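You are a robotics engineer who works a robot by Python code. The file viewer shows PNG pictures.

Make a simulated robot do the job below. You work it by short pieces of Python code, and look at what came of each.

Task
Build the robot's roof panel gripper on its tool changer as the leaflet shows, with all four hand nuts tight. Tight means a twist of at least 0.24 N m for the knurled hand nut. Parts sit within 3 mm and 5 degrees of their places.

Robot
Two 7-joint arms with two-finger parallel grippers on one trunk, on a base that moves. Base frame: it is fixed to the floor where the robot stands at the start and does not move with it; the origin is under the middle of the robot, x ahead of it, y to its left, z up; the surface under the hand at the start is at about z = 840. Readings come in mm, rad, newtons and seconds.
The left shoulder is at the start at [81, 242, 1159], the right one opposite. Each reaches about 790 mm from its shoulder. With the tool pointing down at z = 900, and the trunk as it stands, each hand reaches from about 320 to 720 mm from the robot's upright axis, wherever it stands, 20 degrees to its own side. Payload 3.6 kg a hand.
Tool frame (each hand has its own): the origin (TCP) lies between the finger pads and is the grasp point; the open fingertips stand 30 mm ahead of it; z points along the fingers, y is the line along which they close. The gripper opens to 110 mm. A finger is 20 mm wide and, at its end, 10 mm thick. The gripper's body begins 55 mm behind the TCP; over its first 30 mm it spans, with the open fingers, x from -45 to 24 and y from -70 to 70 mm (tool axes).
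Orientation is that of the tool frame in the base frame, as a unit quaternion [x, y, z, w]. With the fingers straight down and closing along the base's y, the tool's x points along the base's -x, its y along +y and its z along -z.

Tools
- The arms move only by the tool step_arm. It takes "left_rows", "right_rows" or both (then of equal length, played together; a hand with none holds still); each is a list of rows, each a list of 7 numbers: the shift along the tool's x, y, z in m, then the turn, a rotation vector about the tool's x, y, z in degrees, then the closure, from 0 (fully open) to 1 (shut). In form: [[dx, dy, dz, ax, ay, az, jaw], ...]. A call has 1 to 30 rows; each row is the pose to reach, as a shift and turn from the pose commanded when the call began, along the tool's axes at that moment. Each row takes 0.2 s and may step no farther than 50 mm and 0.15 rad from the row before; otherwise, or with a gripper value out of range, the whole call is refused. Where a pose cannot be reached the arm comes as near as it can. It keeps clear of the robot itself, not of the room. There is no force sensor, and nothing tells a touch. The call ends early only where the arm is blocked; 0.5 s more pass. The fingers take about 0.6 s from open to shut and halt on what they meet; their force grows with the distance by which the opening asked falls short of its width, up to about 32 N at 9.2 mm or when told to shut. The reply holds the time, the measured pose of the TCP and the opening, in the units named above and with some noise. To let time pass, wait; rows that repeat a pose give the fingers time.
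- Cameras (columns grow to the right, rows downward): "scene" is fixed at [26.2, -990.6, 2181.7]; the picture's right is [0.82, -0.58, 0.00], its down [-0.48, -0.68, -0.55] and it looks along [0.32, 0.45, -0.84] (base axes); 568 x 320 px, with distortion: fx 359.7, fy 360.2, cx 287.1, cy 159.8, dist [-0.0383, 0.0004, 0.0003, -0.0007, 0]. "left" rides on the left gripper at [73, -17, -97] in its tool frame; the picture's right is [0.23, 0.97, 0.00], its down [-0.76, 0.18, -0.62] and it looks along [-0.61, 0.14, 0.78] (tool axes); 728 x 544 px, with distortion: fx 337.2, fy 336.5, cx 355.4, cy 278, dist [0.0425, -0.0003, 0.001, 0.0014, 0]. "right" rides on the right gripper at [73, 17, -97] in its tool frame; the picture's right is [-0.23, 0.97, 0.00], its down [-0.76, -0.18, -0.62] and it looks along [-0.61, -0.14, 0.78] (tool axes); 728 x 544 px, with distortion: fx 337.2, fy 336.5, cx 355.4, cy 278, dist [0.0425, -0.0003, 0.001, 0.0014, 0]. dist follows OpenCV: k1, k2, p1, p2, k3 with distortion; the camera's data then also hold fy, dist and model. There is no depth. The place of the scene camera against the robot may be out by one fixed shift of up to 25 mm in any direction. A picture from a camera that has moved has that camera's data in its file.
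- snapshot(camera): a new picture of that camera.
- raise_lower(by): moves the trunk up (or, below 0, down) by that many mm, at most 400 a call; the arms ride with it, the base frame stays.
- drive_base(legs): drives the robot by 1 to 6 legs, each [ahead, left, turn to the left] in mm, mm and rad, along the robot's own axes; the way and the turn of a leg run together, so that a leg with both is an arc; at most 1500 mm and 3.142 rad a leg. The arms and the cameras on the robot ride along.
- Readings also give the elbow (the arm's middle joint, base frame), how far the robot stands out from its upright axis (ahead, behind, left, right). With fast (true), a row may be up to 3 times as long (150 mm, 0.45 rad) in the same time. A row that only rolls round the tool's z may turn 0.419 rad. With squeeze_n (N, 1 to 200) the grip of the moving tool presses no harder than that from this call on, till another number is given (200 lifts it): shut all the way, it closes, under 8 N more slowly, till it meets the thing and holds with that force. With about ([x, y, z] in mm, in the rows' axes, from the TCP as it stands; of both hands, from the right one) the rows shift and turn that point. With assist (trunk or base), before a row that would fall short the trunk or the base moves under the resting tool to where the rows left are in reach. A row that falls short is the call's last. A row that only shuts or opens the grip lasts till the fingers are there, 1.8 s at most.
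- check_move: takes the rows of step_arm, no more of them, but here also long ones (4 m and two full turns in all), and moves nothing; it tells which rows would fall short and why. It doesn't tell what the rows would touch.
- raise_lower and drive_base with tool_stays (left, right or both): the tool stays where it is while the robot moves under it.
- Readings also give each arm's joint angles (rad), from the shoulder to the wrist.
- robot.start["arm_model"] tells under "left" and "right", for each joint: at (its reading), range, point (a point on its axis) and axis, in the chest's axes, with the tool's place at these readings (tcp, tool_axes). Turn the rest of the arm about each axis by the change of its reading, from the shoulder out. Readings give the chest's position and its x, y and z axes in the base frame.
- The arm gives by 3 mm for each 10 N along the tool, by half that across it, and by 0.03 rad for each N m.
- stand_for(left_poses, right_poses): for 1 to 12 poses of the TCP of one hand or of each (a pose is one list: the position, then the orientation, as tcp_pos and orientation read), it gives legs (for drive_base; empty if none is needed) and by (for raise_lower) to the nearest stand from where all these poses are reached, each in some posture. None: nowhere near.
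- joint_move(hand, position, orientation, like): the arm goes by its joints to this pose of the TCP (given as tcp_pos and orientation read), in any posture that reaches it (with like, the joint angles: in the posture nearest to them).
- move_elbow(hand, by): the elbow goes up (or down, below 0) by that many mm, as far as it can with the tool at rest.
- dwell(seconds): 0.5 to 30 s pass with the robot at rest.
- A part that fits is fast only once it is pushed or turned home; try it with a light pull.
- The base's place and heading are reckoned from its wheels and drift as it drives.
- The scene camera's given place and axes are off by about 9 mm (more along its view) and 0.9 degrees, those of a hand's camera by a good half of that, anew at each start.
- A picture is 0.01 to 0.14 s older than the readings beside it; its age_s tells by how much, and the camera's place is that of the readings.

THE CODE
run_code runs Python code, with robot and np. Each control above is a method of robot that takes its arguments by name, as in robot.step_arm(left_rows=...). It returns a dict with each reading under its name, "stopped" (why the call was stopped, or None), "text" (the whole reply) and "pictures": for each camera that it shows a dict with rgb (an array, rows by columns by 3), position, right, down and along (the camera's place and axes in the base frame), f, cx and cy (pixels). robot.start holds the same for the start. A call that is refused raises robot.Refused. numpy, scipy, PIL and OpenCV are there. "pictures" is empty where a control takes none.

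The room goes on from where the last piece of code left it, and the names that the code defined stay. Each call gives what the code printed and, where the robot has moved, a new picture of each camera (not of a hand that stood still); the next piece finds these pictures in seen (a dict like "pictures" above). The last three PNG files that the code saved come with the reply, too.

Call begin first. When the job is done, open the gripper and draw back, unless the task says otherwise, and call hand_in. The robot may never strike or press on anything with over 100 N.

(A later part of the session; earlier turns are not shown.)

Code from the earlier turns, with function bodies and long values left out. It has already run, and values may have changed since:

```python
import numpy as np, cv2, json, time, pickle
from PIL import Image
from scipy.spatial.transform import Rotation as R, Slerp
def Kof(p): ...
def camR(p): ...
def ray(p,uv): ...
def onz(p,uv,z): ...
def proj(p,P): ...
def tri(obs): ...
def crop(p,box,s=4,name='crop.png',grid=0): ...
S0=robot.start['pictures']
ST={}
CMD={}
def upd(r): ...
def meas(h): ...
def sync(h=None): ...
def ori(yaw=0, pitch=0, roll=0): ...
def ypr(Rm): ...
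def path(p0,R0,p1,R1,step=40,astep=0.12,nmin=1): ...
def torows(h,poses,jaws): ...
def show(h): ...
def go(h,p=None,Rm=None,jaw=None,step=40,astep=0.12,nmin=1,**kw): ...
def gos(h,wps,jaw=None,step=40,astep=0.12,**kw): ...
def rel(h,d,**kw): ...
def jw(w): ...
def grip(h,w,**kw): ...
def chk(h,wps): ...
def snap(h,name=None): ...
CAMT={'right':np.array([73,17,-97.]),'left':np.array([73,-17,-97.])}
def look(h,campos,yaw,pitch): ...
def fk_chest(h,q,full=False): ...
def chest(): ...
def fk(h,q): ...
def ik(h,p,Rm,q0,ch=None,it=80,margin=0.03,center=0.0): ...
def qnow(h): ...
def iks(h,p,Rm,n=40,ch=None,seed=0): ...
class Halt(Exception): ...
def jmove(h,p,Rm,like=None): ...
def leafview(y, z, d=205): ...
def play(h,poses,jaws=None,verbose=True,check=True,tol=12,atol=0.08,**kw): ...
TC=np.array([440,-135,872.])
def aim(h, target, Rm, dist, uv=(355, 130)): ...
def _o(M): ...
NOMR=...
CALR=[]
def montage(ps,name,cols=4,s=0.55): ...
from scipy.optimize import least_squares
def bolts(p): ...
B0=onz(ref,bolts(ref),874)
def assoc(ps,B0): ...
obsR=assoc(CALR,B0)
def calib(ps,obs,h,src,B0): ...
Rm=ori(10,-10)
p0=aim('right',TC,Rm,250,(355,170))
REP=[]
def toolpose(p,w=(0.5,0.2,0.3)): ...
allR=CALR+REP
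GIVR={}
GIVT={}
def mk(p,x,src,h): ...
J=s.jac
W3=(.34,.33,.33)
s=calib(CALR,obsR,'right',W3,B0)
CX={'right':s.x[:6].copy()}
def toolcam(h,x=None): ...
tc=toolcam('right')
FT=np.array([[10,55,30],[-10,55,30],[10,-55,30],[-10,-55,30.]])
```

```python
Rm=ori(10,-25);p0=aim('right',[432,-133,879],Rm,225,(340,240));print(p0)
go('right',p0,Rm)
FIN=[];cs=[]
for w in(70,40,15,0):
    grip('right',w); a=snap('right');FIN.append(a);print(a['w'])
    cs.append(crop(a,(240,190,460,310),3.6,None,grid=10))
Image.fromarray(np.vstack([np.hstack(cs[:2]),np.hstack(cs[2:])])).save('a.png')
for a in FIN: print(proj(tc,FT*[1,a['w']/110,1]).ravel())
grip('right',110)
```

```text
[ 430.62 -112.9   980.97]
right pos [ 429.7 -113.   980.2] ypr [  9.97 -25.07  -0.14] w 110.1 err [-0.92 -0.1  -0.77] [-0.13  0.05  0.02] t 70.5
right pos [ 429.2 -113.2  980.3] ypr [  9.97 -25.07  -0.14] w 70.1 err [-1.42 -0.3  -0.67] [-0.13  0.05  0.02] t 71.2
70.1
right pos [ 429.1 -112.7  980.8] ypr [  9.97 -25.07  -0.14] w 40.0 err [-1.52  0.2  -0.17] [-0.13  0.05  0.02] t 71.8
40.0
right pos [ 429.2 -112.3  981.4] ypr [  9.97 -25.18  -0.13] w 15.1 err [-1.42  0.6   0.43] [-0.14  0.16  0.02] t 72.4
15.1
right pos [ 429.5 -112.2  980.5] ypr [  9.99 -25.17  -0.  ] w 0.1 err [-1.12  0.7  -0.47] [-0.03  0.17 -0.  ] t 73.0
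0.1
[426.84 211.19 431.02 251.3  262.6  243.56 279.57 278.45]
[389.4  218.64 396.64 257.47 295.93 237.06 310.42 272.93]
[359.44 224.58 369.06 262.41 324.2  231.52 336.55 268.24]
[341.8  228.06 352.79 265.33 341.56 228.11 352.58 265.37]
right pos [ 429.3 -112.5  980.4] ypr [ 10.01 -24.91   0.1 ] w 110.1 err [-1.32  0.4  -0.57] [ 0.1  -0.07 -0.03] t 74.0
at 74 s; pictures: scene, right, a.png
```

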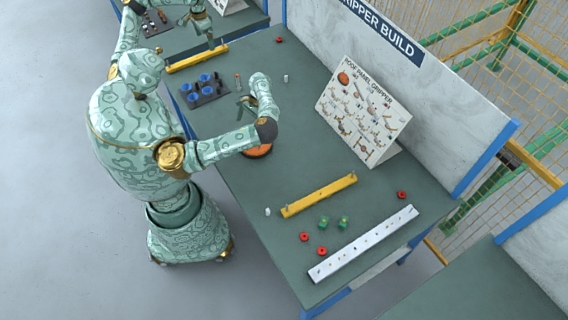

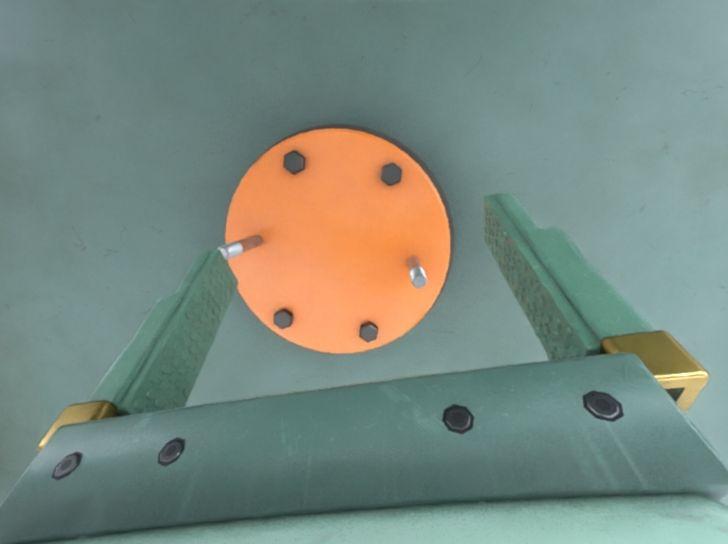

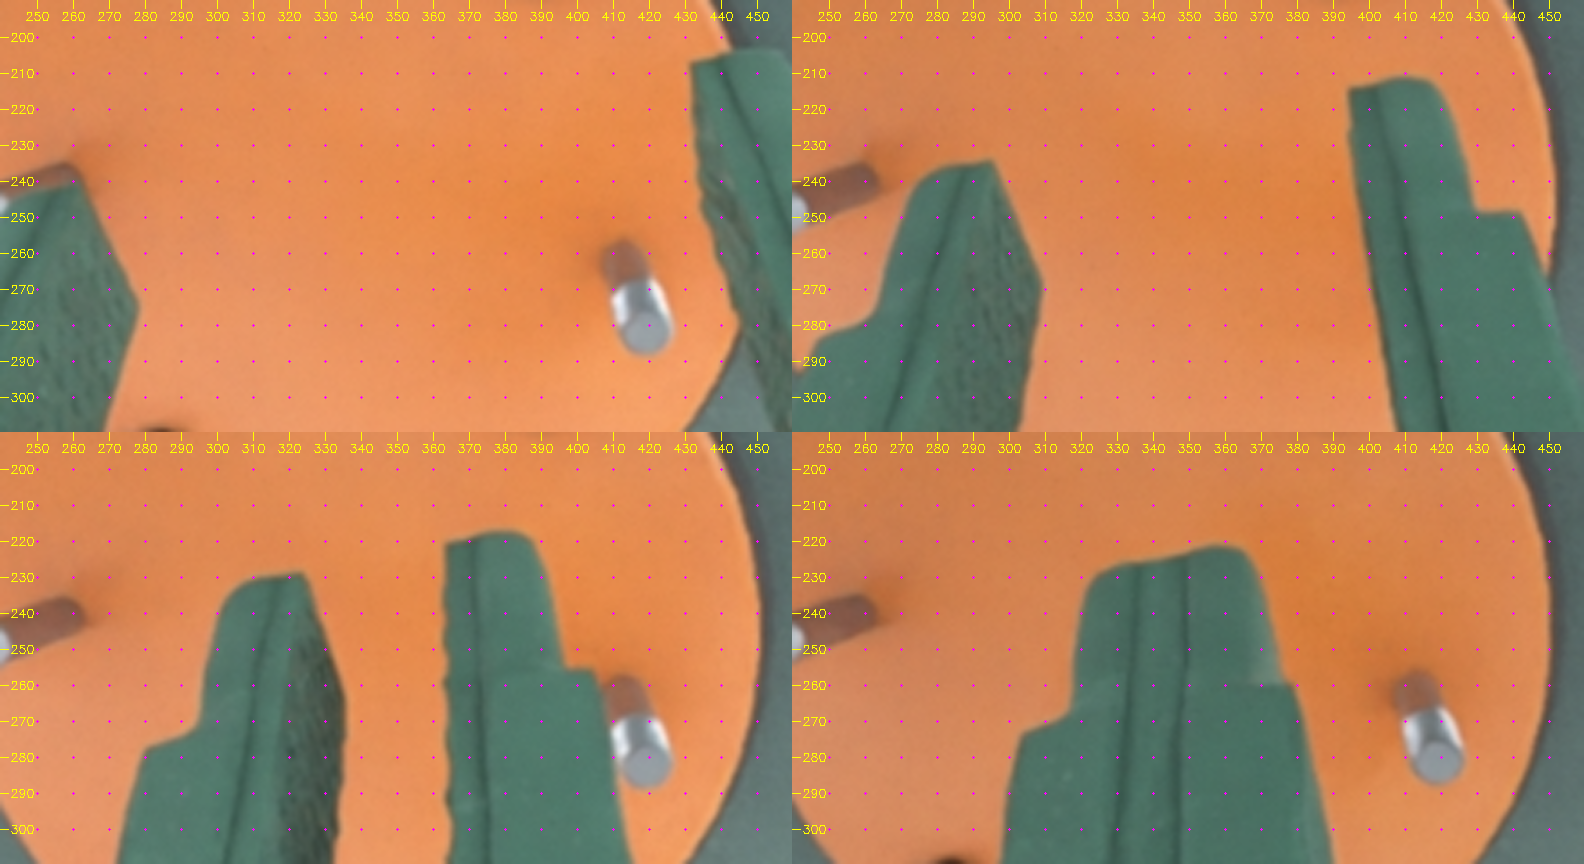

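```python
FOBS={'right':[(110.1,1,1,(484,196)),(110.1,1,-1,(484,239)),(110.1,-1,1,(218.5,249)),(110.1,-1,-1,(237.5,282)),(70.1,1,1,(431.3,207)),(70.1,1,-1,(434.5,247)),(70.1,-1,1,(261.3,240.5)),(70.1,-1,-1,(278.3,275)),(40,1,1,(394,214)),(40,-1,1,(295.3,234)),(40,-1,-1,(309.3,269)),(15.1,1,1,(363.3,220.5)),(15.1,-1,1,(324,228.5)),(15.1,-1,-1,(335.5,264))]}
def calib2(ps,obs,h,B0,wf=0.6,zfree=0.5):
    def res(x):
        qs=[mk(p,x,W3,h) for p in ps];B=x[9:].reshape(-1,3); tc=toolcam(h,x[:6])
        r=[proj(qs[i],B[j])-uv for i,j,uv in obs]
        r+=[wf*(proj(tc,[sx*(10+x[7]),sy*(w/2+x[6]),30+x[8]])-uv) for w,sy,sx,uv in FOBS[h]]
        return np.concatenate(r+[[x[8]/zfree]])
    return least_squares(res,np.r_[np.zeros(9),B0.ravel()])
CR=CALR+REP[:2]+FIN[:1]
obsR=assoc(CR,B0)
for zf in(0.1,5):
    s=calib2(CR,obsR,'right',B0,zfree=zf);print(s.x[:9],s.x[9:].reshape(-1,3).mean(0),np.sqrt((s.fun[:2*len(obsR)]**2).mean()),np.sqrt((s.fun[2*len(obsR):]**2).mean())/0.6,toolcam('right',s.x[:6])['position'])
    print(s.fun[2*len(obsR):-1].reshape(-1,2).T/0.6)
```

```text
[ 1.82 -6.23  0.01 -7.47  2.12 -4.94  1.04 -0.23  0.02] [ 432.21 -133.33  881.96] 0.5500851120727321 0.5863976220771218 [ 77.65  20.83 -92.55]
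[[-0.55 -1.14 -0.2   0.53 -0.17  0.4   0.23 -0.14 -0.45 -0.35 -0.14  0.17 -0.74 -0.12]
 [ 0.27 -0.93  0.6   1.1  -0.01 -0.09  0.57  0.74  0.62  0.44  1.05  0.21  0.28  1.23]]
[  1.79  -8.04   0.16 -13.11   2.34  -5.13   1.34  -0.15   2.01] [ 432.1  -133.34  881.39] 0.4949799837347303 0.6274054376410643 [ 78.94  21.1  -91.31]
[[-0.94 -1.59  0.29  1.03 -0.13  0.38  0.33 -0.02 -0.09 -0.55 -0.32  0.77 -1.2  -0.55]
 [ 0.21 -1.12  0.16  0.53 -0.21 -0.4   0.24  0.27  0.34  0.19  0.66 -0.15  0.11  0.91]]
at 74 s; pictures: none, as the robot has not moved
```

```python
s=calib2(CR,obsR,'right',B0,zfree=0.8);CX['right']=s.x[:6].copy();BOLT=s.x[9:].reshape(-1,3);print(s.x[:9],BOLT)
def fix(p): 
    q=mk(p,CX[p['cam']],W3,p['cam']); q['tool']=toolpose(p,W3); return q
def cap(h,name=None): return fix(snap(h,name))
SV=[]
for cam,yaw,pt in(([380,-450,1130],0,-10),([360,-680,1130],-20,-10),([520,-650,1130],-10,0)):
    p,Rm=look('right',cam,yaw,pt)
    try:
        go('right',p,Rm); SV.append(cap('right','s%d.png'%len(SV)))
    except Halt: pass
```

```text
[ 1.81 -7.03  0.07 -9.94  2.22 -5.02  1.17 -0.19  0.9 ] [[ 385.14  -95.95  882.14]
 [ 376.19 -155.18  881.82]
 [ 488.15 -111.39  881.47]
 [ 479.17 -170.82  881.41]]
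right pos [ 437.5 -448.8 1020.5] ypr [13.33 -9.91  2.2 ] w 110.1 err [ 0.53  1.02 -0.96] [-0.15  0.14 -0.1 ] t 76.4
right pos [ 412.9 -699.1 1021.1] ypr [-6.69 -9.69  2.54] w 110.1 err [-0.7   0.21 -0.36] [ 0.22 -0.06 -0.18] t 78.3
!!! NOT MOVED: right hand would fall short: row 1, 2, 3, 4, 5 (row 1: the arm is stretched; short by 7.0 mm and 0.0 rad; no clear posture reaches the last pose from here; it does with the base 71.0 mm ahead and -71.0 to the left and the trunk moved by -150.0; with assist the robot looks for a place from which the rows are in reach)
at 78 s; pictures: scene, right, s0.png, s1.png
```

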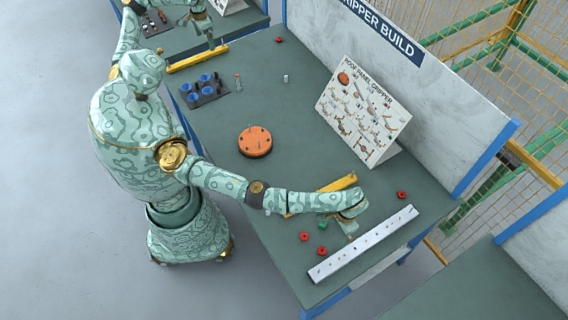

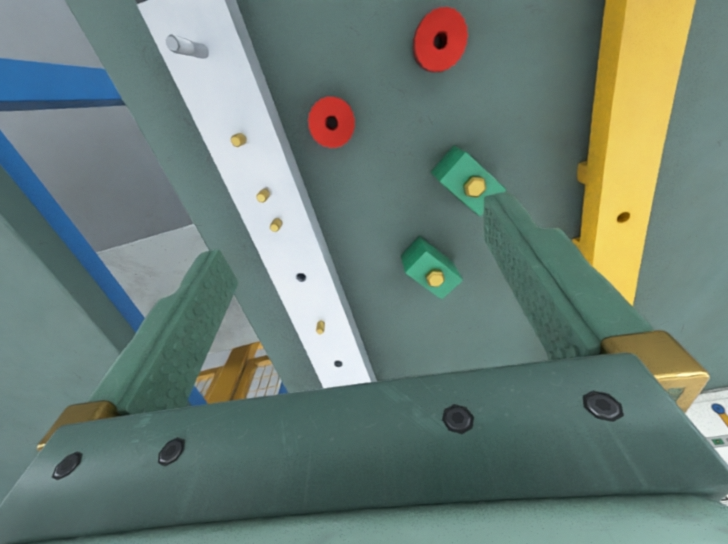

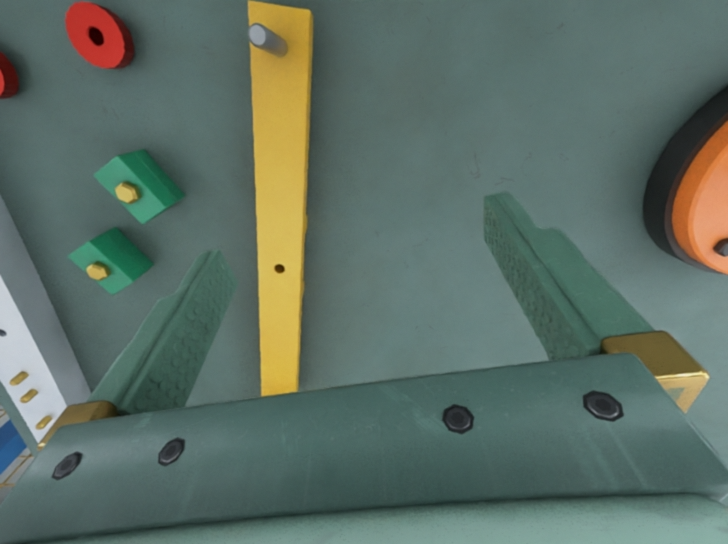

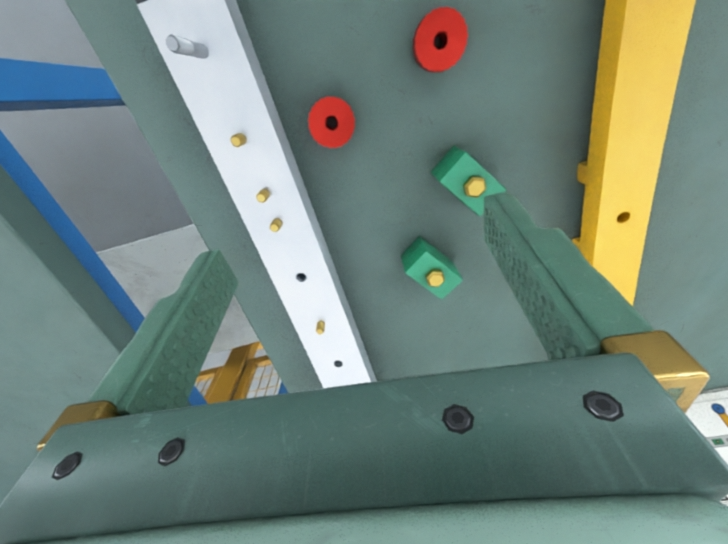

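```python
v0,v1=SV
for n,u0,u1 in(('nutA',(96,36),(440,40)),('g1',(126,192),(475,186)),('g2',(96,271),(435,279)),('yh',(279.5,268.5),(623,216.5)),('bh2',(2,332),(338,364)),('g1c',(143,223),(491,222))):
    print(n,tri([(v0,np.array(u0)),(v1,np.array(u1))]))
print(onz(v1,[(301,277),(338,364),(323,322),(203,51),(241,139),(265,192),(278,222),(137,3),(226,0),(323,388),(371,383)],868))
crop(v1,(120,0,520,400),3,'a.png',grid=20);
f=[fix(p) for p in CALR]
crop(f[7],(300,0,620,220),4,'b.png',grid=20);
```

```text
nutA (array([ 347.75, -613.56,  854.52]), [array([-0. , -0.1]), array([0. , 0.1])])
g1 (array([ 441.16, -613.3 ,  877.96]), [array([0. , 0.4]), array([-0.1, -0.4])])
g2 (array([ 506.71, -658.02,  878.33]), [array([-0.1,  1. ]), array([-0.2, -0.9])])
yh (array([ 506.03, -510.92,  871.44]), [array([ 0. , -0.2]), array([0. , 0.2])])
bh2 (array([ 577.07, -772.88,  867.68]), [array([-0.4,  1.1]), array([-0.2, -1. ])])
g1c (array([ 467.09, -607.53,  881.52]), [array([-0.3,  5.1]), array([-0.9, -5.1])])
[[ 472.6  -767.03  868.  ]
 [ 578.18 -773.1   868.  ]
 [ 524.14 -767.44  868.  ]
 [ 303.92 -757.62  868.  ]
 [ 356.24 -760.8   868.  ]
 [ 395.31 -762.26  868.  ]
 [ 420.29 -763.6   868.  ]
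 [ 272.25 -780.97  868.  ]
 [ 287.38 -731.25  868.  ]
 [ 604.41 -800.31  868.  ]
 [ 614.77 -749.91  868.  ]]
at 78 s; pictures: a.png, b.png
```

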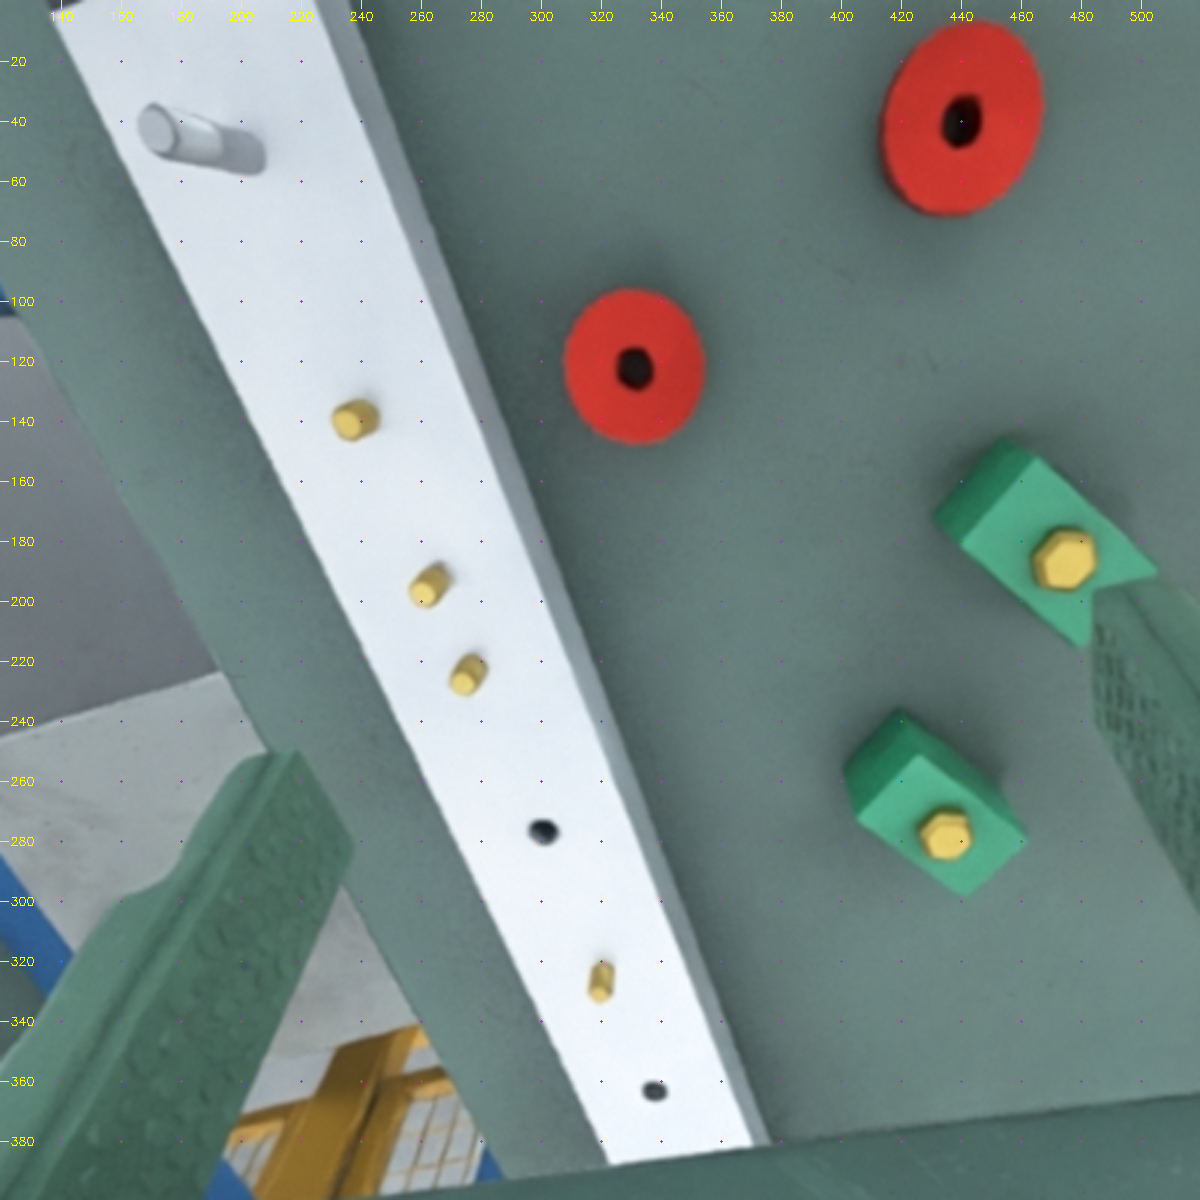

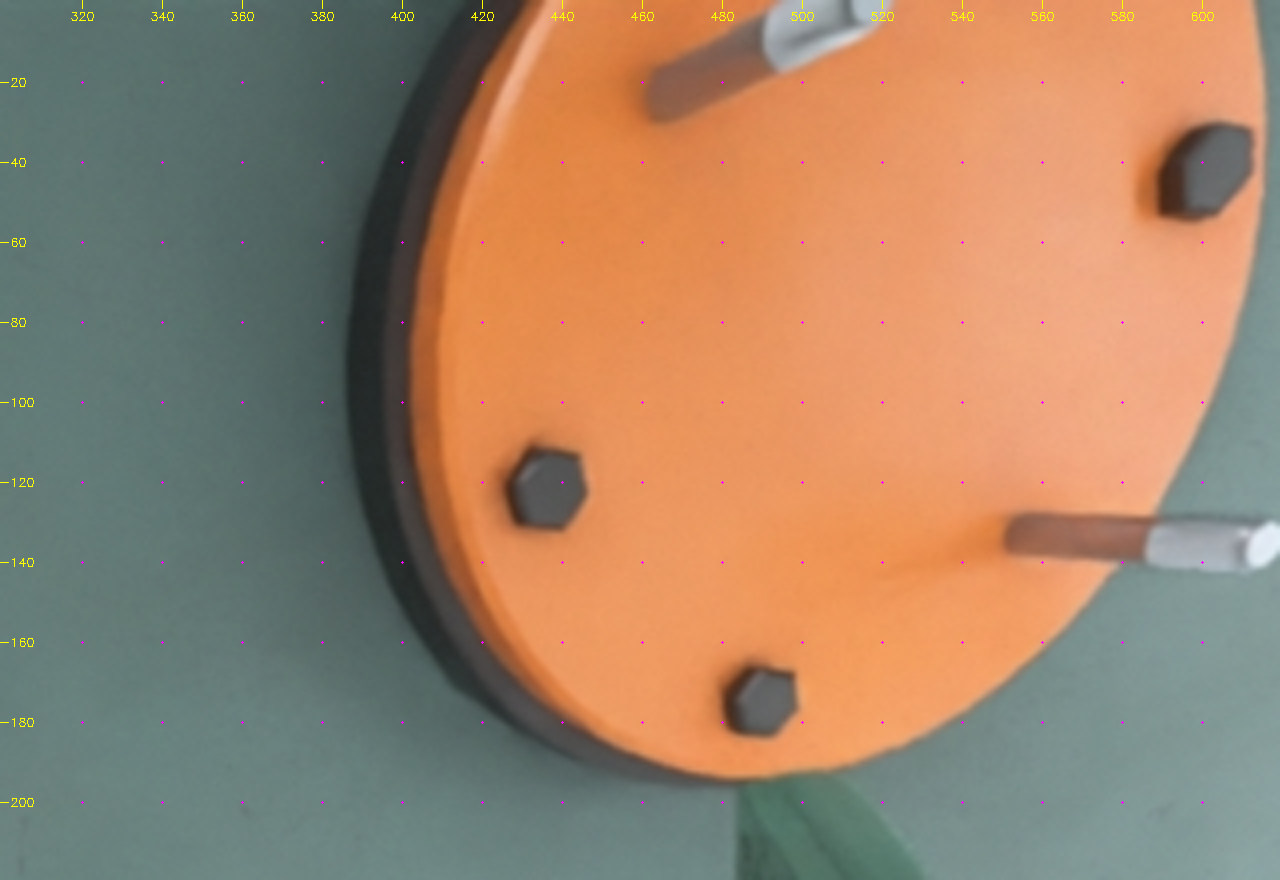

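```python
go('right',[380,-520,1080],ori(0,0))
for p,Rm in(([450,200,1100],ori(0)),([440,-100,1030],ori(-45)),([450,250,920],ori(0))):
    print(p,ypr(Rm))
    for o in iks('left',p,Rm): print('  ',o)
print(qnow('left'))
```

```text
right pos [ 378.3 -519.7 1080. ] ypr [-0.11  0.23 -0.23] w 110.1 err [-1.7  0.3  0. ] [-0.23 -0.23 -0.11] t 79.7
[450, 200, 1100] [ 0. -0.  0.]
   (array([ 2.27,  0.79, -1.8 ,  1.92, -1.81,  1.94, -2.68]), np.float64(0.3219269366263906), array([ 293.9 ,  443.05, 1272.3 ]))
   (array([ 2.2 ,  0.8 , -1.71,  1.92,  2.6 , -2.02,  1.79]), np.float64(0.2585839550433655), array([ 299.14,  445.03, 1258.23]))
   (array([-0.55,  2.46,  0.92,  1.92,  2.64, -1.61,  1.44]), np.float64(0.10072147915364349), array([ 267.2 ,  419.2 , 1338.42]))
   (array([-0.51,  2.49,  0.87,  1.92, -1.41,  1.56, -2.67]), np.float64(0.07480845246822287), array([ 263.19,  413.28, 1347.9 ]))
[440, -100, 1030] [-45.  -0.   0.]
   (array([ 1.89, -0.09, -1.54,  1.39,  2.36, -1.97,  1.35]), np.float64(0.30853723974203917), array([ 387.14,  184.18, 1204.22]))
[450, 250, 920] [ 0. -0.  0.]
   (array([ 1.57,  0.97, -1.51,  2.01,  2.04, -1.86,  1.63]), np.float64(0.4987928587635859), array([ 279.64,  483.63, 1124.28]))
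   (array([ 1.89,  0.95, -1.91,  2.01, -2.06,  1.59, -2.56]), np.float64(0.4437223333168214), array([ 286.73,  479.08, 1177.86]))
   (array([-0.84,  2.39,  0.67,  2.02,  2.08, -1.14,  1.33]), np.float64(0.1721822023005517), array([ 298.92,  440.92, 1266.58]))
   (array([-0.78,  2.46,  0.58,  2.02, -1.59,  1.05, -2.43]), np.float64(0.10926595029086261), array([ 301.56,  427.1 , 1284.17]))
[ 2.41  0.85 -1.77  1.77  2.87 -2.24  1.73]
at 80 s; pictures: scene, right
```

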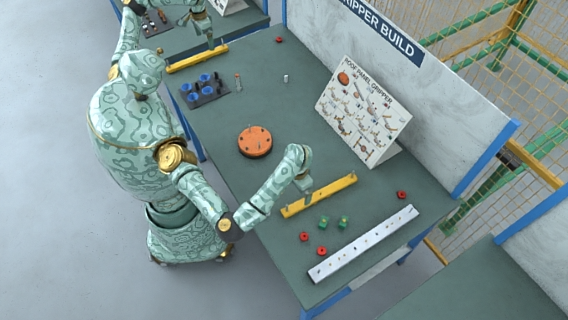

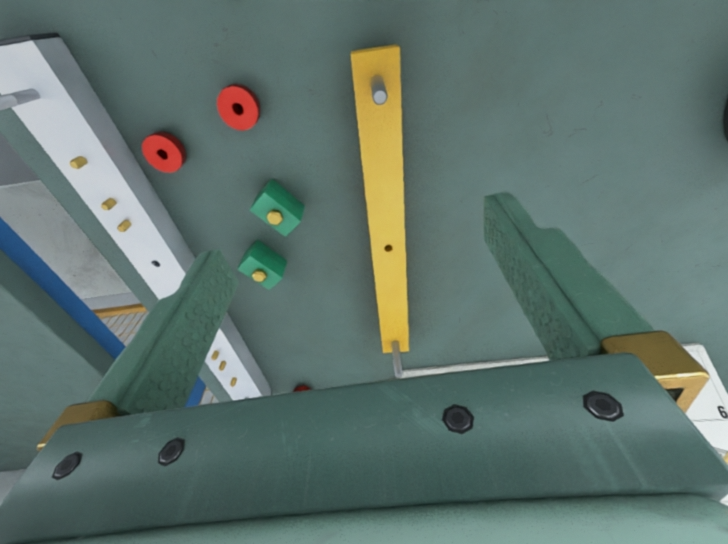

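```python
jmove('left',[450,200,1100],ori(0),[2.2,0.8,-1.71,1.92,2.6,-2.02,1.79])
TC=np.array([432,-133,879.])
CALL=[]
views=[(0,0,0,280,(355,150)),(0,15,0,300,(355,110)),(0,0,-15,300,(220,130)),(-45,0,0,250,(355,150)),(-45,15,0,290,(250,120)),(-90,0,0,260,(400,140)),(-90,-15,0,280,(280,160)),(-130,0,0,280,(355,150)),(-90,15,10,300,(480,120)),(-45,-15,-10,300,(355,250)),(30,0,-10,280,(300,140)),(-20,-5,-10,230,(340,170))]
for y,pt,ro,d,uv in views:
    Rm=ori(y,pt,ro);p=aim('left',TC,Rm,d,uv)
    if p[2]<980: print('low',p);continue
    try:
        go('left',p,Rm); a=snap('left'); CALL.append(a);print(qnow('left'))
    except Halt: print('skip')
montage(CALL,'a.png')
```

```text
t: 80.9 None
left pos [ 450.4  200.2 1099.6] ypr [ 0.12 -0.23  0.23] w 109.9 err [ 0.4  0.2 -0.4] [0.23 0.23 0.11] t 80.9
[ 2.22  0.79 -1.74  1.91  2.6  -2.    1.77]
left pos [ 421.2 -133.9 1049. ] ypr [ 0.23 -0.23  0.23] w 109.9 err [-0.46  0.94  0.36] [0.23 0.23 0.23] t 83.3
[ 2.11 -0.21 -1.71  1.3   2.52 -1.78  2.02]
left pos [ 391.5 -128.7 1071.3] ypr [-0.12 15.29  0.02] w 109.9 err [-1.06  0.88 -0.44] [ 0.01 -0.29 -0.11] t 84.5
[ 2.28 -0.18 -1.71  1.59  2.33 -1.66  2.23]
left pos [ 410.3   10.1 1020.4] ypr [  0.    -0.   -15.06] w 109.9 err [-0.61 -0.37 -1.33] [-0.06 -0.    0.  ] t 85.9
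[ 1.97  0.43 -1.66  1.98  2.2  -1.47  1.96]
left pos [ 430. -132. 1020.] ypr [-44.92  -0.27  -0.24] w 109.9 err [-1.13 -0.12 -0.08] [0.03 0.36 0.08] t 87.8
[ 1.95 -0.19 -1.62  1.3   2.38 -1.86  1.29]
left pos [ 449.4  -38.7 1043. ] ypr [-44.96  15.15   0.05] w 109.9 err [-1.17  0.54 -2.17] [-0.07 -0.14  0.05] t 88.9
[ 1.91  0.23 -1.53  1.8   2.08 -1.71  1.33]
left pos [ 401.8 -141.3 1028.8] ypr [-90.    -0.32   0.  ] w 109.9 err [-0.27  1.36 -0.96] [ 0.32 -0.   -0.  ] t 90.9
[ 1.87 -0.22 -1.51  1.36  2.35 -2.    0.68]
!!! NOT MOVED: left hand would fall short: row 3 (row 3: joint 2 at its end (1 is at the shoulder); short by 28.0 mm and 0.087 rad; no clear posture reaches the last pose from here; it does with the base 100.0 mm ahead and 0.0 to the left; it does with the tool turned by [-0.192, -0.175, -0.052] rad about the base axes; with assist the robot looks for a place from which the rows are in reach)
skip
left pos [ 437.5 -122.2 1049.4] ypr [-130.1     0.26   -0.25] w 109.9 err [0.27 1.69 0.76] [-0.04  0.36 -0.1 ] t 92.4
[ 1.77 -0.19 -1.34  1.28  2.35 -2.25  0.01]
left pos [ 312.2 -120.2 1043. ] ypr [-90.    15.18   9.83] w 109.9 err [0.39 0.32 0.19] [-0.18  0.17 -0.04] t 94.4
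[ 1.85 -0.05 -1.43  2.    2.02 -1.81  1.08]
left pos [ 403.1  -93.6 1051.2] ypr [-45.07 -14.88 -10.2 ] w 109.9 err [-0.05  1.78  0.75] [-0.22  0.06 -0.02] t 96.7
[ 2.   -0.13 -1.66  1.27  2.81 -2.02  1.29]
left pos [ 386.3  -78.6 1038.1] ypr [ 30.03  -0.01 -10.22] w 109.9 err [-0.38  0.6   0.08] [-0.19 -0.1   0.03] t 99.5
[ 2.3   0.03 -1.89  1.82  2.31 -1.22  2.5 ]
left pos [ 443.3 -105.3  994.5] ypr [-20.21  -5.01  -9.87] w 109.9 err [0.34 1.15 0.62] [ 0.13 -0.03 -0.22] t 101.6
[ 1.92 -0.06 -1.73  1.35  2.42 -1.61  1.48]
at 102 s; pictures: scene, left, a.png
```

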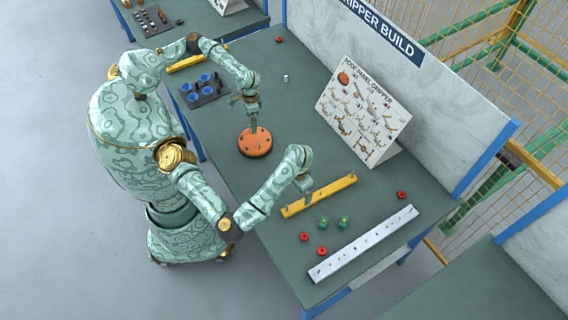

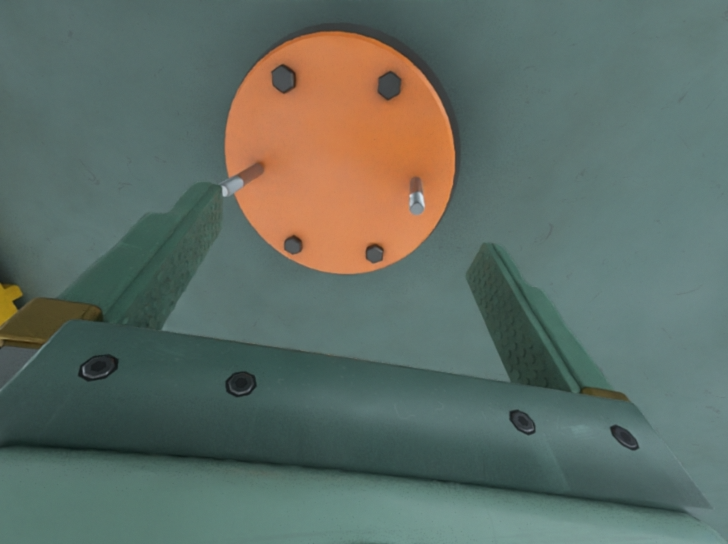

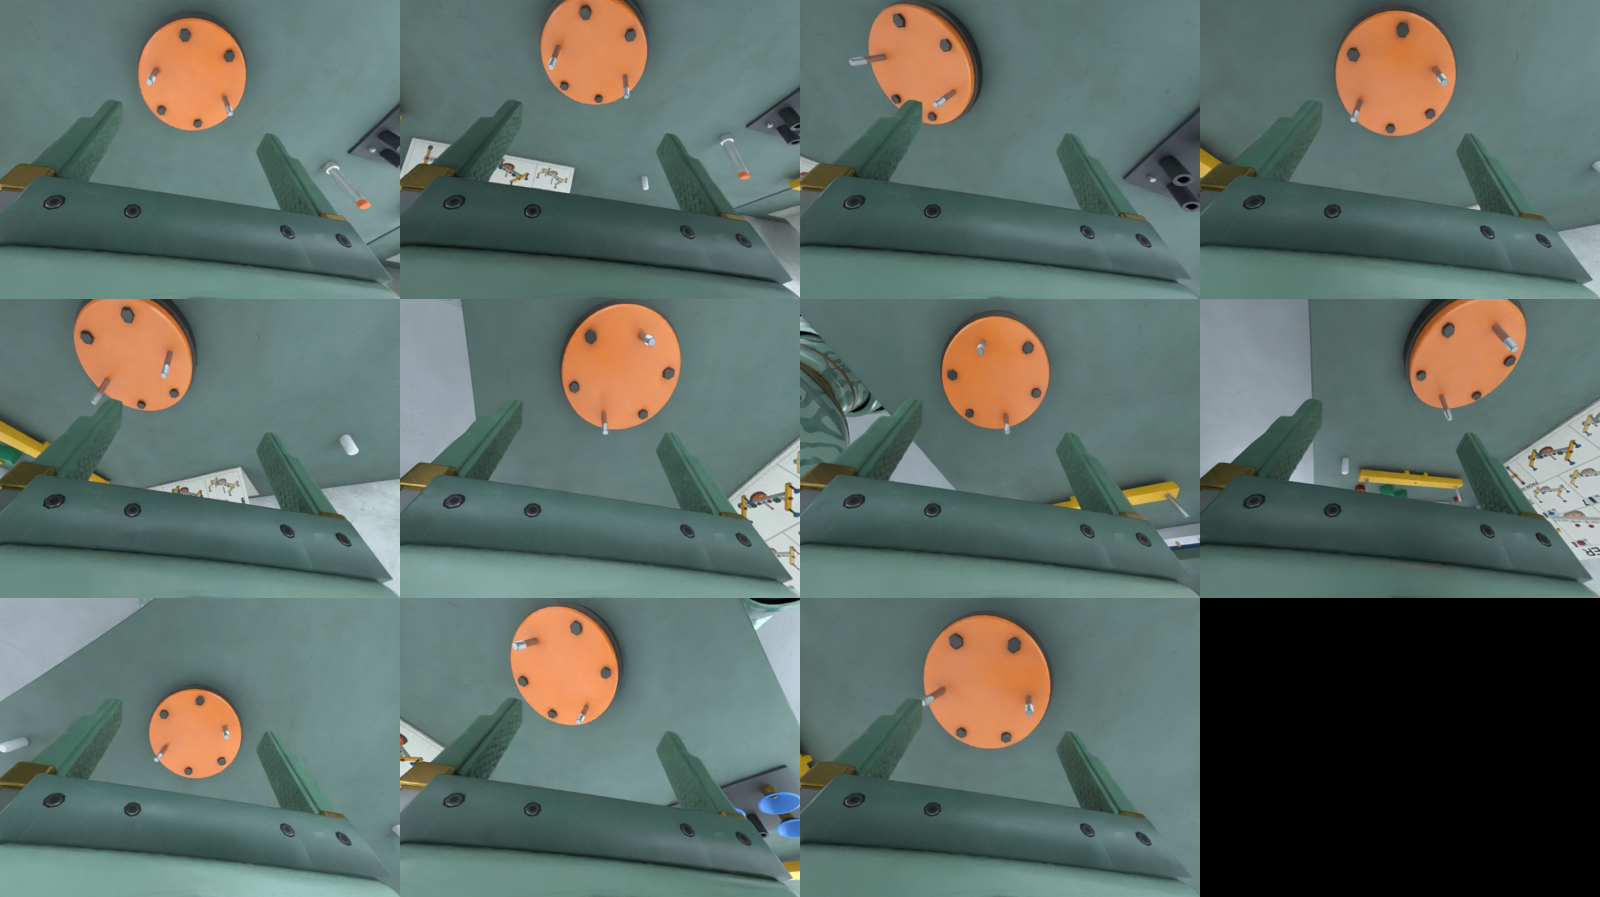

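```python
Rm=ori(-20,-12,-10);p0=aim('left',TC,Rm,232,(350,230));print(p0)
go('left',p0,Rm)
FINL=[];cs=[]
for w in(70,40,15):
    grip('left',w,verbose=False); a=snap('left');FINL.append(a);print(a['w'])
    cs.append(crop(a,(240,180,460,300),3.6,None,grid=10))
grip('left',110); a=snap('left')
cs.append(np.hstack([crop(a,(170,165,280,285),3.6,None,grid=10),crop(a,(430,200,540,320),3.6,None,grid=10)]))
Image.fromarray(np.vstack([np.hstack(cs[:2]),np.hstack(cs[2:])])).save('a.png')
```

```text
[ 417.07 -114.9   987.99]
left pos [ 417.6 -115.3  987.9] ypr [-19.97 -12.12  -9.64] w 109.9 err [ 0.53 -0.4  -0.09] [ 0.37 -0.01 -0.04] t 102.4
70.3
39.8
15.2
left pos [ 417.1 -115.5  987.5] ypr [-20.1  -11.8  -10.06] w 109.9 err [ 0.03 -0.6  -0.49] [-0.13 -0.17 -0.09] t 105.7
at 106 s; pictures: scene, left, a.png
```

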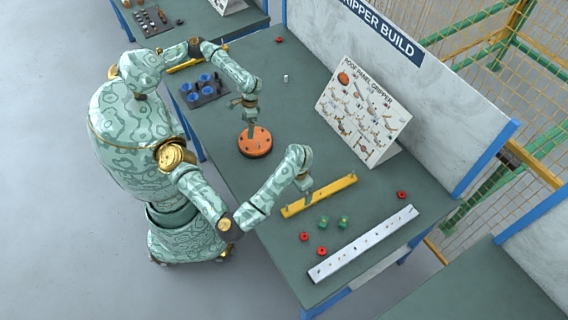

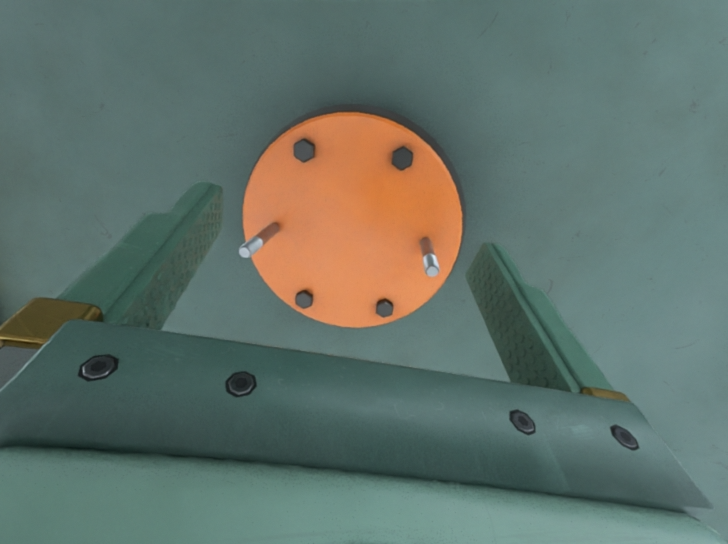

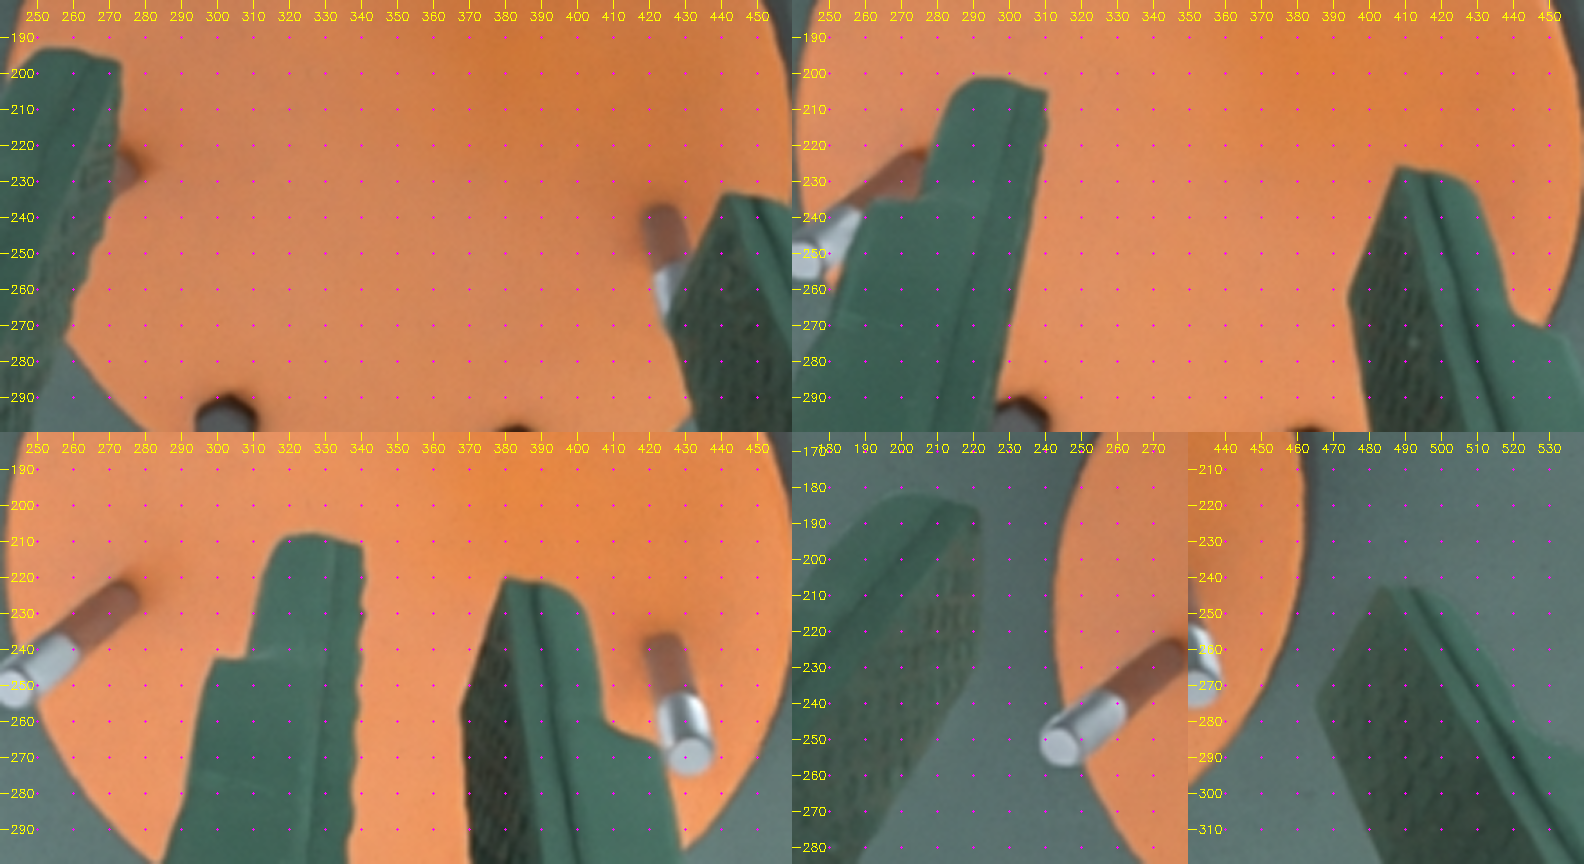

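```python
CL=CALL+[a]
GIVR['left']=R.from_matrix([ (p['tcp'][1].inv()*R.from_matrix(camR(p))).as_matrix() for p in CL]).mean().as_matrix()
GIVT['left']=np.mean([p['tcp'][1].inv().apply(p['position']-p['tcp'][0]) for p in CL],0);print(GIVT)
FOBS['left']=[(109.9,-1,1,(221.5,185.7)),(109.9,-1,-1,(221.3,228)),(109.9,1,1,(483.5,242)),(109.9,1,-1,(465,275)),(70.3,-1,1,(273.3,196.7)),(70.3,1,1,(440.5,233)),(70.3,1,-1,(424.5,267.5)),(39.8,-1,1,(310.6,204.7)),(39.8,1,1,(407.5,225.6)),(39.8,1,-1,(393.6,261.5)),(15.2,-1,1,(340.3,211)),(15.2,1,1,(380,219.6)),(15.2,1,-1,(367.3,256.5))]
obsL=assoc(CL,BOLT);print(len(obsL))
s=calib2(CL,obsL,'left',BOLT,zfree=0.8);print(s.x[:9],s.x[9:].reshape(-1,3),np.sqrt((s.fun[:2*len(obsL)]**2).mean()),np.sqrt((s.fun[2*len(obsL):]**2).mean())/0.6,toolcam('left',s.x[:6])['position'])
print(s.fun[2*len(obsL):-1].reshape(-1,2).T/0.6)
CX['left']=s.x[:6].copy()
SL=[]
for cam,yaw,pt in(([350,250,1130],0,-10),([330,450,1130],0,-10),([450,330,1130],0,5)):
    p,Rm=look('left',cam,yaw,pt)
    try:
        gos('left',[(np.r_[CMD['left'][0][:2],1040],None),(p,Rm)]); SL.append(cap('left','s%d.png'%len(SL)))
    except Halt: pass
```

```text
{'right': array([ 73.33,  17.94, -96.45]), 'left': array([ 73.97, -17.37, -97.04])}
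46
[-0.71 -0.11 -0.99  4.23  7.21  0.58  1.03 -0.27 -0.32] [[ 385.83  -96.15  881.84]
 [ 376.67 -155.56  881.53]
 [ 488.74 -111.97  882.16]
 [ 479.73 -171.46  881.67]] 0.4696927962627052 0.4360820840658377 [ 74.49 -18.22 -97.74]
[[ 0.04  0.77 -0.32 -0.77 -0.53  0.4   0.38 -0.17 -0.07  0.16 -0.48 -0.23  0.79]
 [ 0.29  0.29 -0.96 -0.1   0.31 -0.65 -0.12  0.33 -0.18 -0.08  0.25  0.05 -0.01]]
left pos [ 406.6  249.3 1020.5] ypr [-13.7   -9.65  -2.44] w 109.9 err [-0.37 -0.52 -0.96] [-0.14 -0.05 -0.23] t 108.7
left pos [ 386.4  450.1 1020.4] ypr [-13.6   -9.75  -2.56] w 109.9 err [-0.57  0.28 -1.06] [-0.23  0.08 -0.11] t 110.7
left pos [ 535.2  329.8 1040.1] ypr [-13.15   4.69   1.35] w 109.9 err [ 2.08 -0.02  0.2 ] [0.23 0.13 0.16] t 113.1
at 113 s; pictures: scene, left, s0.png, s1.png, s2.png
```

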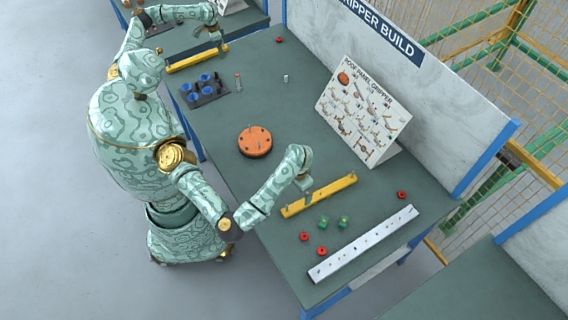

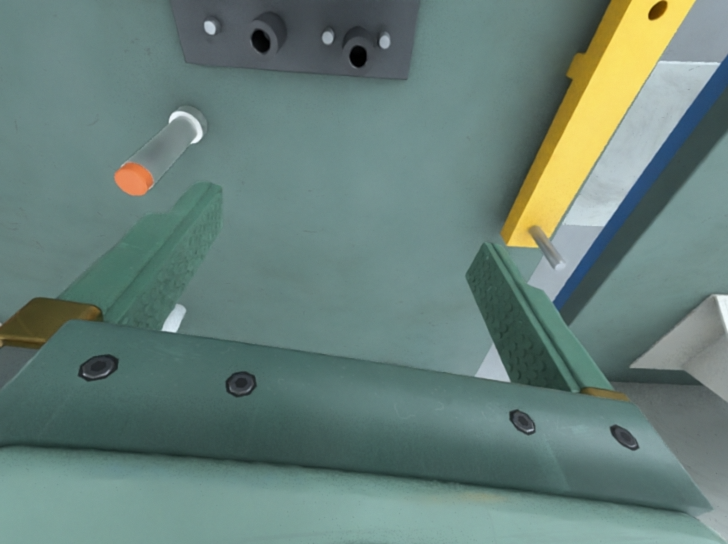

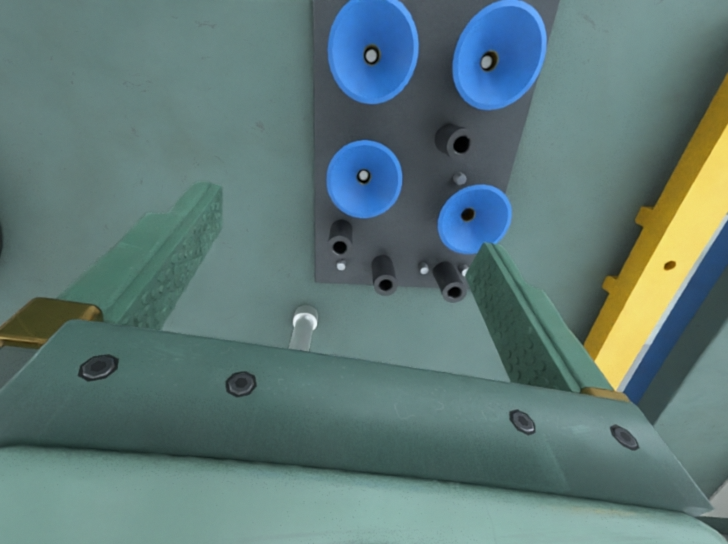

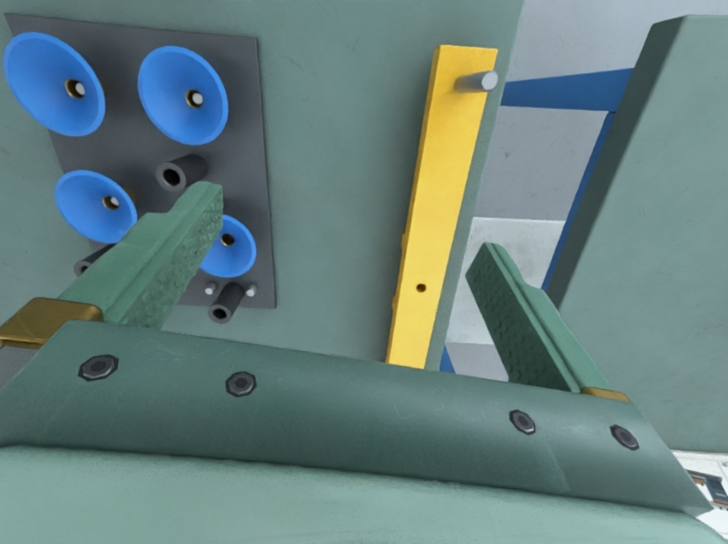

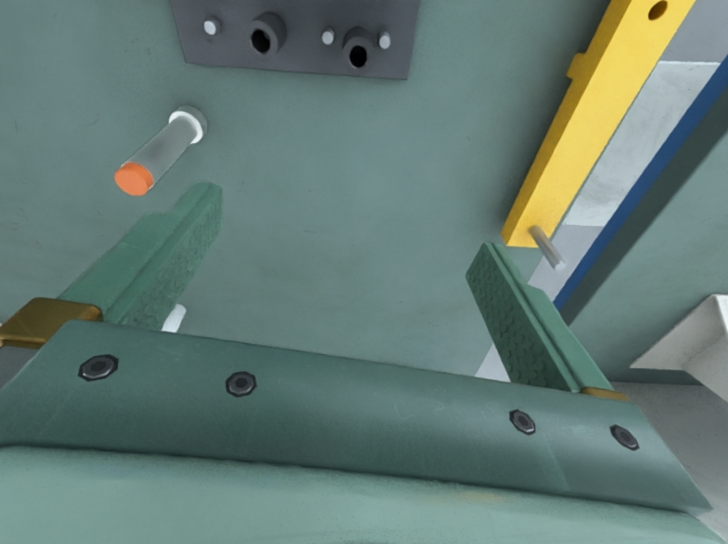

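```python
BOLT=(BOLT+s.x[9:].reshape(-1,3))/2
def circ(c,r,n=48,Rm=None):
    t=np.linspace(0,2*np.pi,n+1);P=np.c_[r*np.cos(t),r*np.sin(t),0*t]
    if Rm is not None:P=Rm.apply(P)
    return P+np.array(c,float)
def ov(p,curves,box=None,s=6,name=None,grid=0,pad=12,col=(0,255,255),ctr=None,half=None):
    uvs=[np.atleast_2d(proj(p,np.atleast_2d(c))) for c in curves]
    if ctr is not None:
        u=proj(p,ctr);box=(u[0]-half,u[1]-half,u[0]+half,u[1]+half)
    if box is None:
        A=np.vstack(uvs);box=(*(A.min(0)-pad),*(A.max(0)+pad))
    x0,y0,x1,y1=[int(round(v)) for v in box]
    if ctr is not None: x1=x0+2*half;y1=y0+2*half
    im=np.pad(p['rgb'],((400,400),(400,400),(0,0)))
    if x0<-390 or y0<-390 or x1>1100 or y1>930: return np.zeros((int((y1-y0)*s),int((x1-x0)*s),3),np.uint8)
    c=cv2.resize(np.ascontiguousarray(im[y0+400:y1+400,x0+400:x1+400]),None,fx=s,fy=s,interpolation=cv2.INTER_CUBIC)
    for u in uvs:
        q=((u-[x0,y0]+.5)*s-.5)
        if len(q)==1: cv2.drawMarker(c,tuple(int(round(v)) for v in q[0]),(255,0,255),cv2.MARKER_CROSS,9,1)
        else:
            for v in q[::1]: cv2.circle(c,(int(v[0]*16),int(v[1]*16)),12,col,-1,cv2.LINE_AA,4)
    if grid:
        for x in range((x0//grid+1)*grid,x1,grid):
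            X=int((x-x0+.5)*s); cv2.line(c,(X,0),(X,8),(255,255,0),1); cv2.putText(c,str(x),(X-12,20),0,0.4,(255,255,0),1)
        for y in range((y0//grid+1)*grid,y1,grid):
            Y=int((y-y0+.5)*s); cv2.line(c,(0,Y),(8,Y),(255,255,0),1); cv2.putText(c,str(y),(10,Y+4),0,0.4,(255,255,0),1)
    if name: Image.fromarray(c).save(name)
    return c
def tile(cs,name,cols=4):
    H=max(c.shape[0] for c in cs);W=max(c.shape[1] for c in cs)
    cs=[np.pad(c,((0,H-c.shape[0]+2),(0,W-c.shape[1]+2),(0,0))) for c in cs]
    while len(cs)%cols: cs.append(cs[0]*0)
    Image.fromarray(np.vstack([np.hstack(cs[i:i+cols]) for i in range(0,len(cs),cols)])).save(name)
def seg(a,b,n=20): return np.linspace(np.array(a,float),np.array(b,float),n)
C0=BOLT.mean(0);u=(BOLT[2]+BOLT[3]-BOLT[0]-BOLT[1]);ang=np.arctan2(u[1],u[0]);print(C0,np.degrees(ang))
ex=np.array([np.cos(ang),np.sin(ang),0]);ey=np.array([-np.sin(ang),np.cos(ang),0])
print(tri([(fix(FINL[2]),(431.5,269.5)),(fix(FIN[0]),(419,282))]))
cs=[]
for p in [CALR[7],CALR[8],CALR[2],FIN[0],CALL[2],CALL[7],CALL[4],CL[-1]]:
    q=fix(p)
    for sg in(1,-1):
        c=np.r_[(C0+sg*52.5*ey)[:2],879.5]
        cs.append(ov(q,[circ(c,3.5,12),circ(c+[0,0,47],4,12)],ctr=c+[0,0,25],half=48,s=4))
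tile(cs,'a.png')
```

```text
[ 432.45 -133.56  881.76] -8.667074531864001
(array([440.93, -82.04, 927.28]), [array([-0.1,  0. ]), array([ 0.1, -0. ])])
at 113 s; pictures: a.png
```

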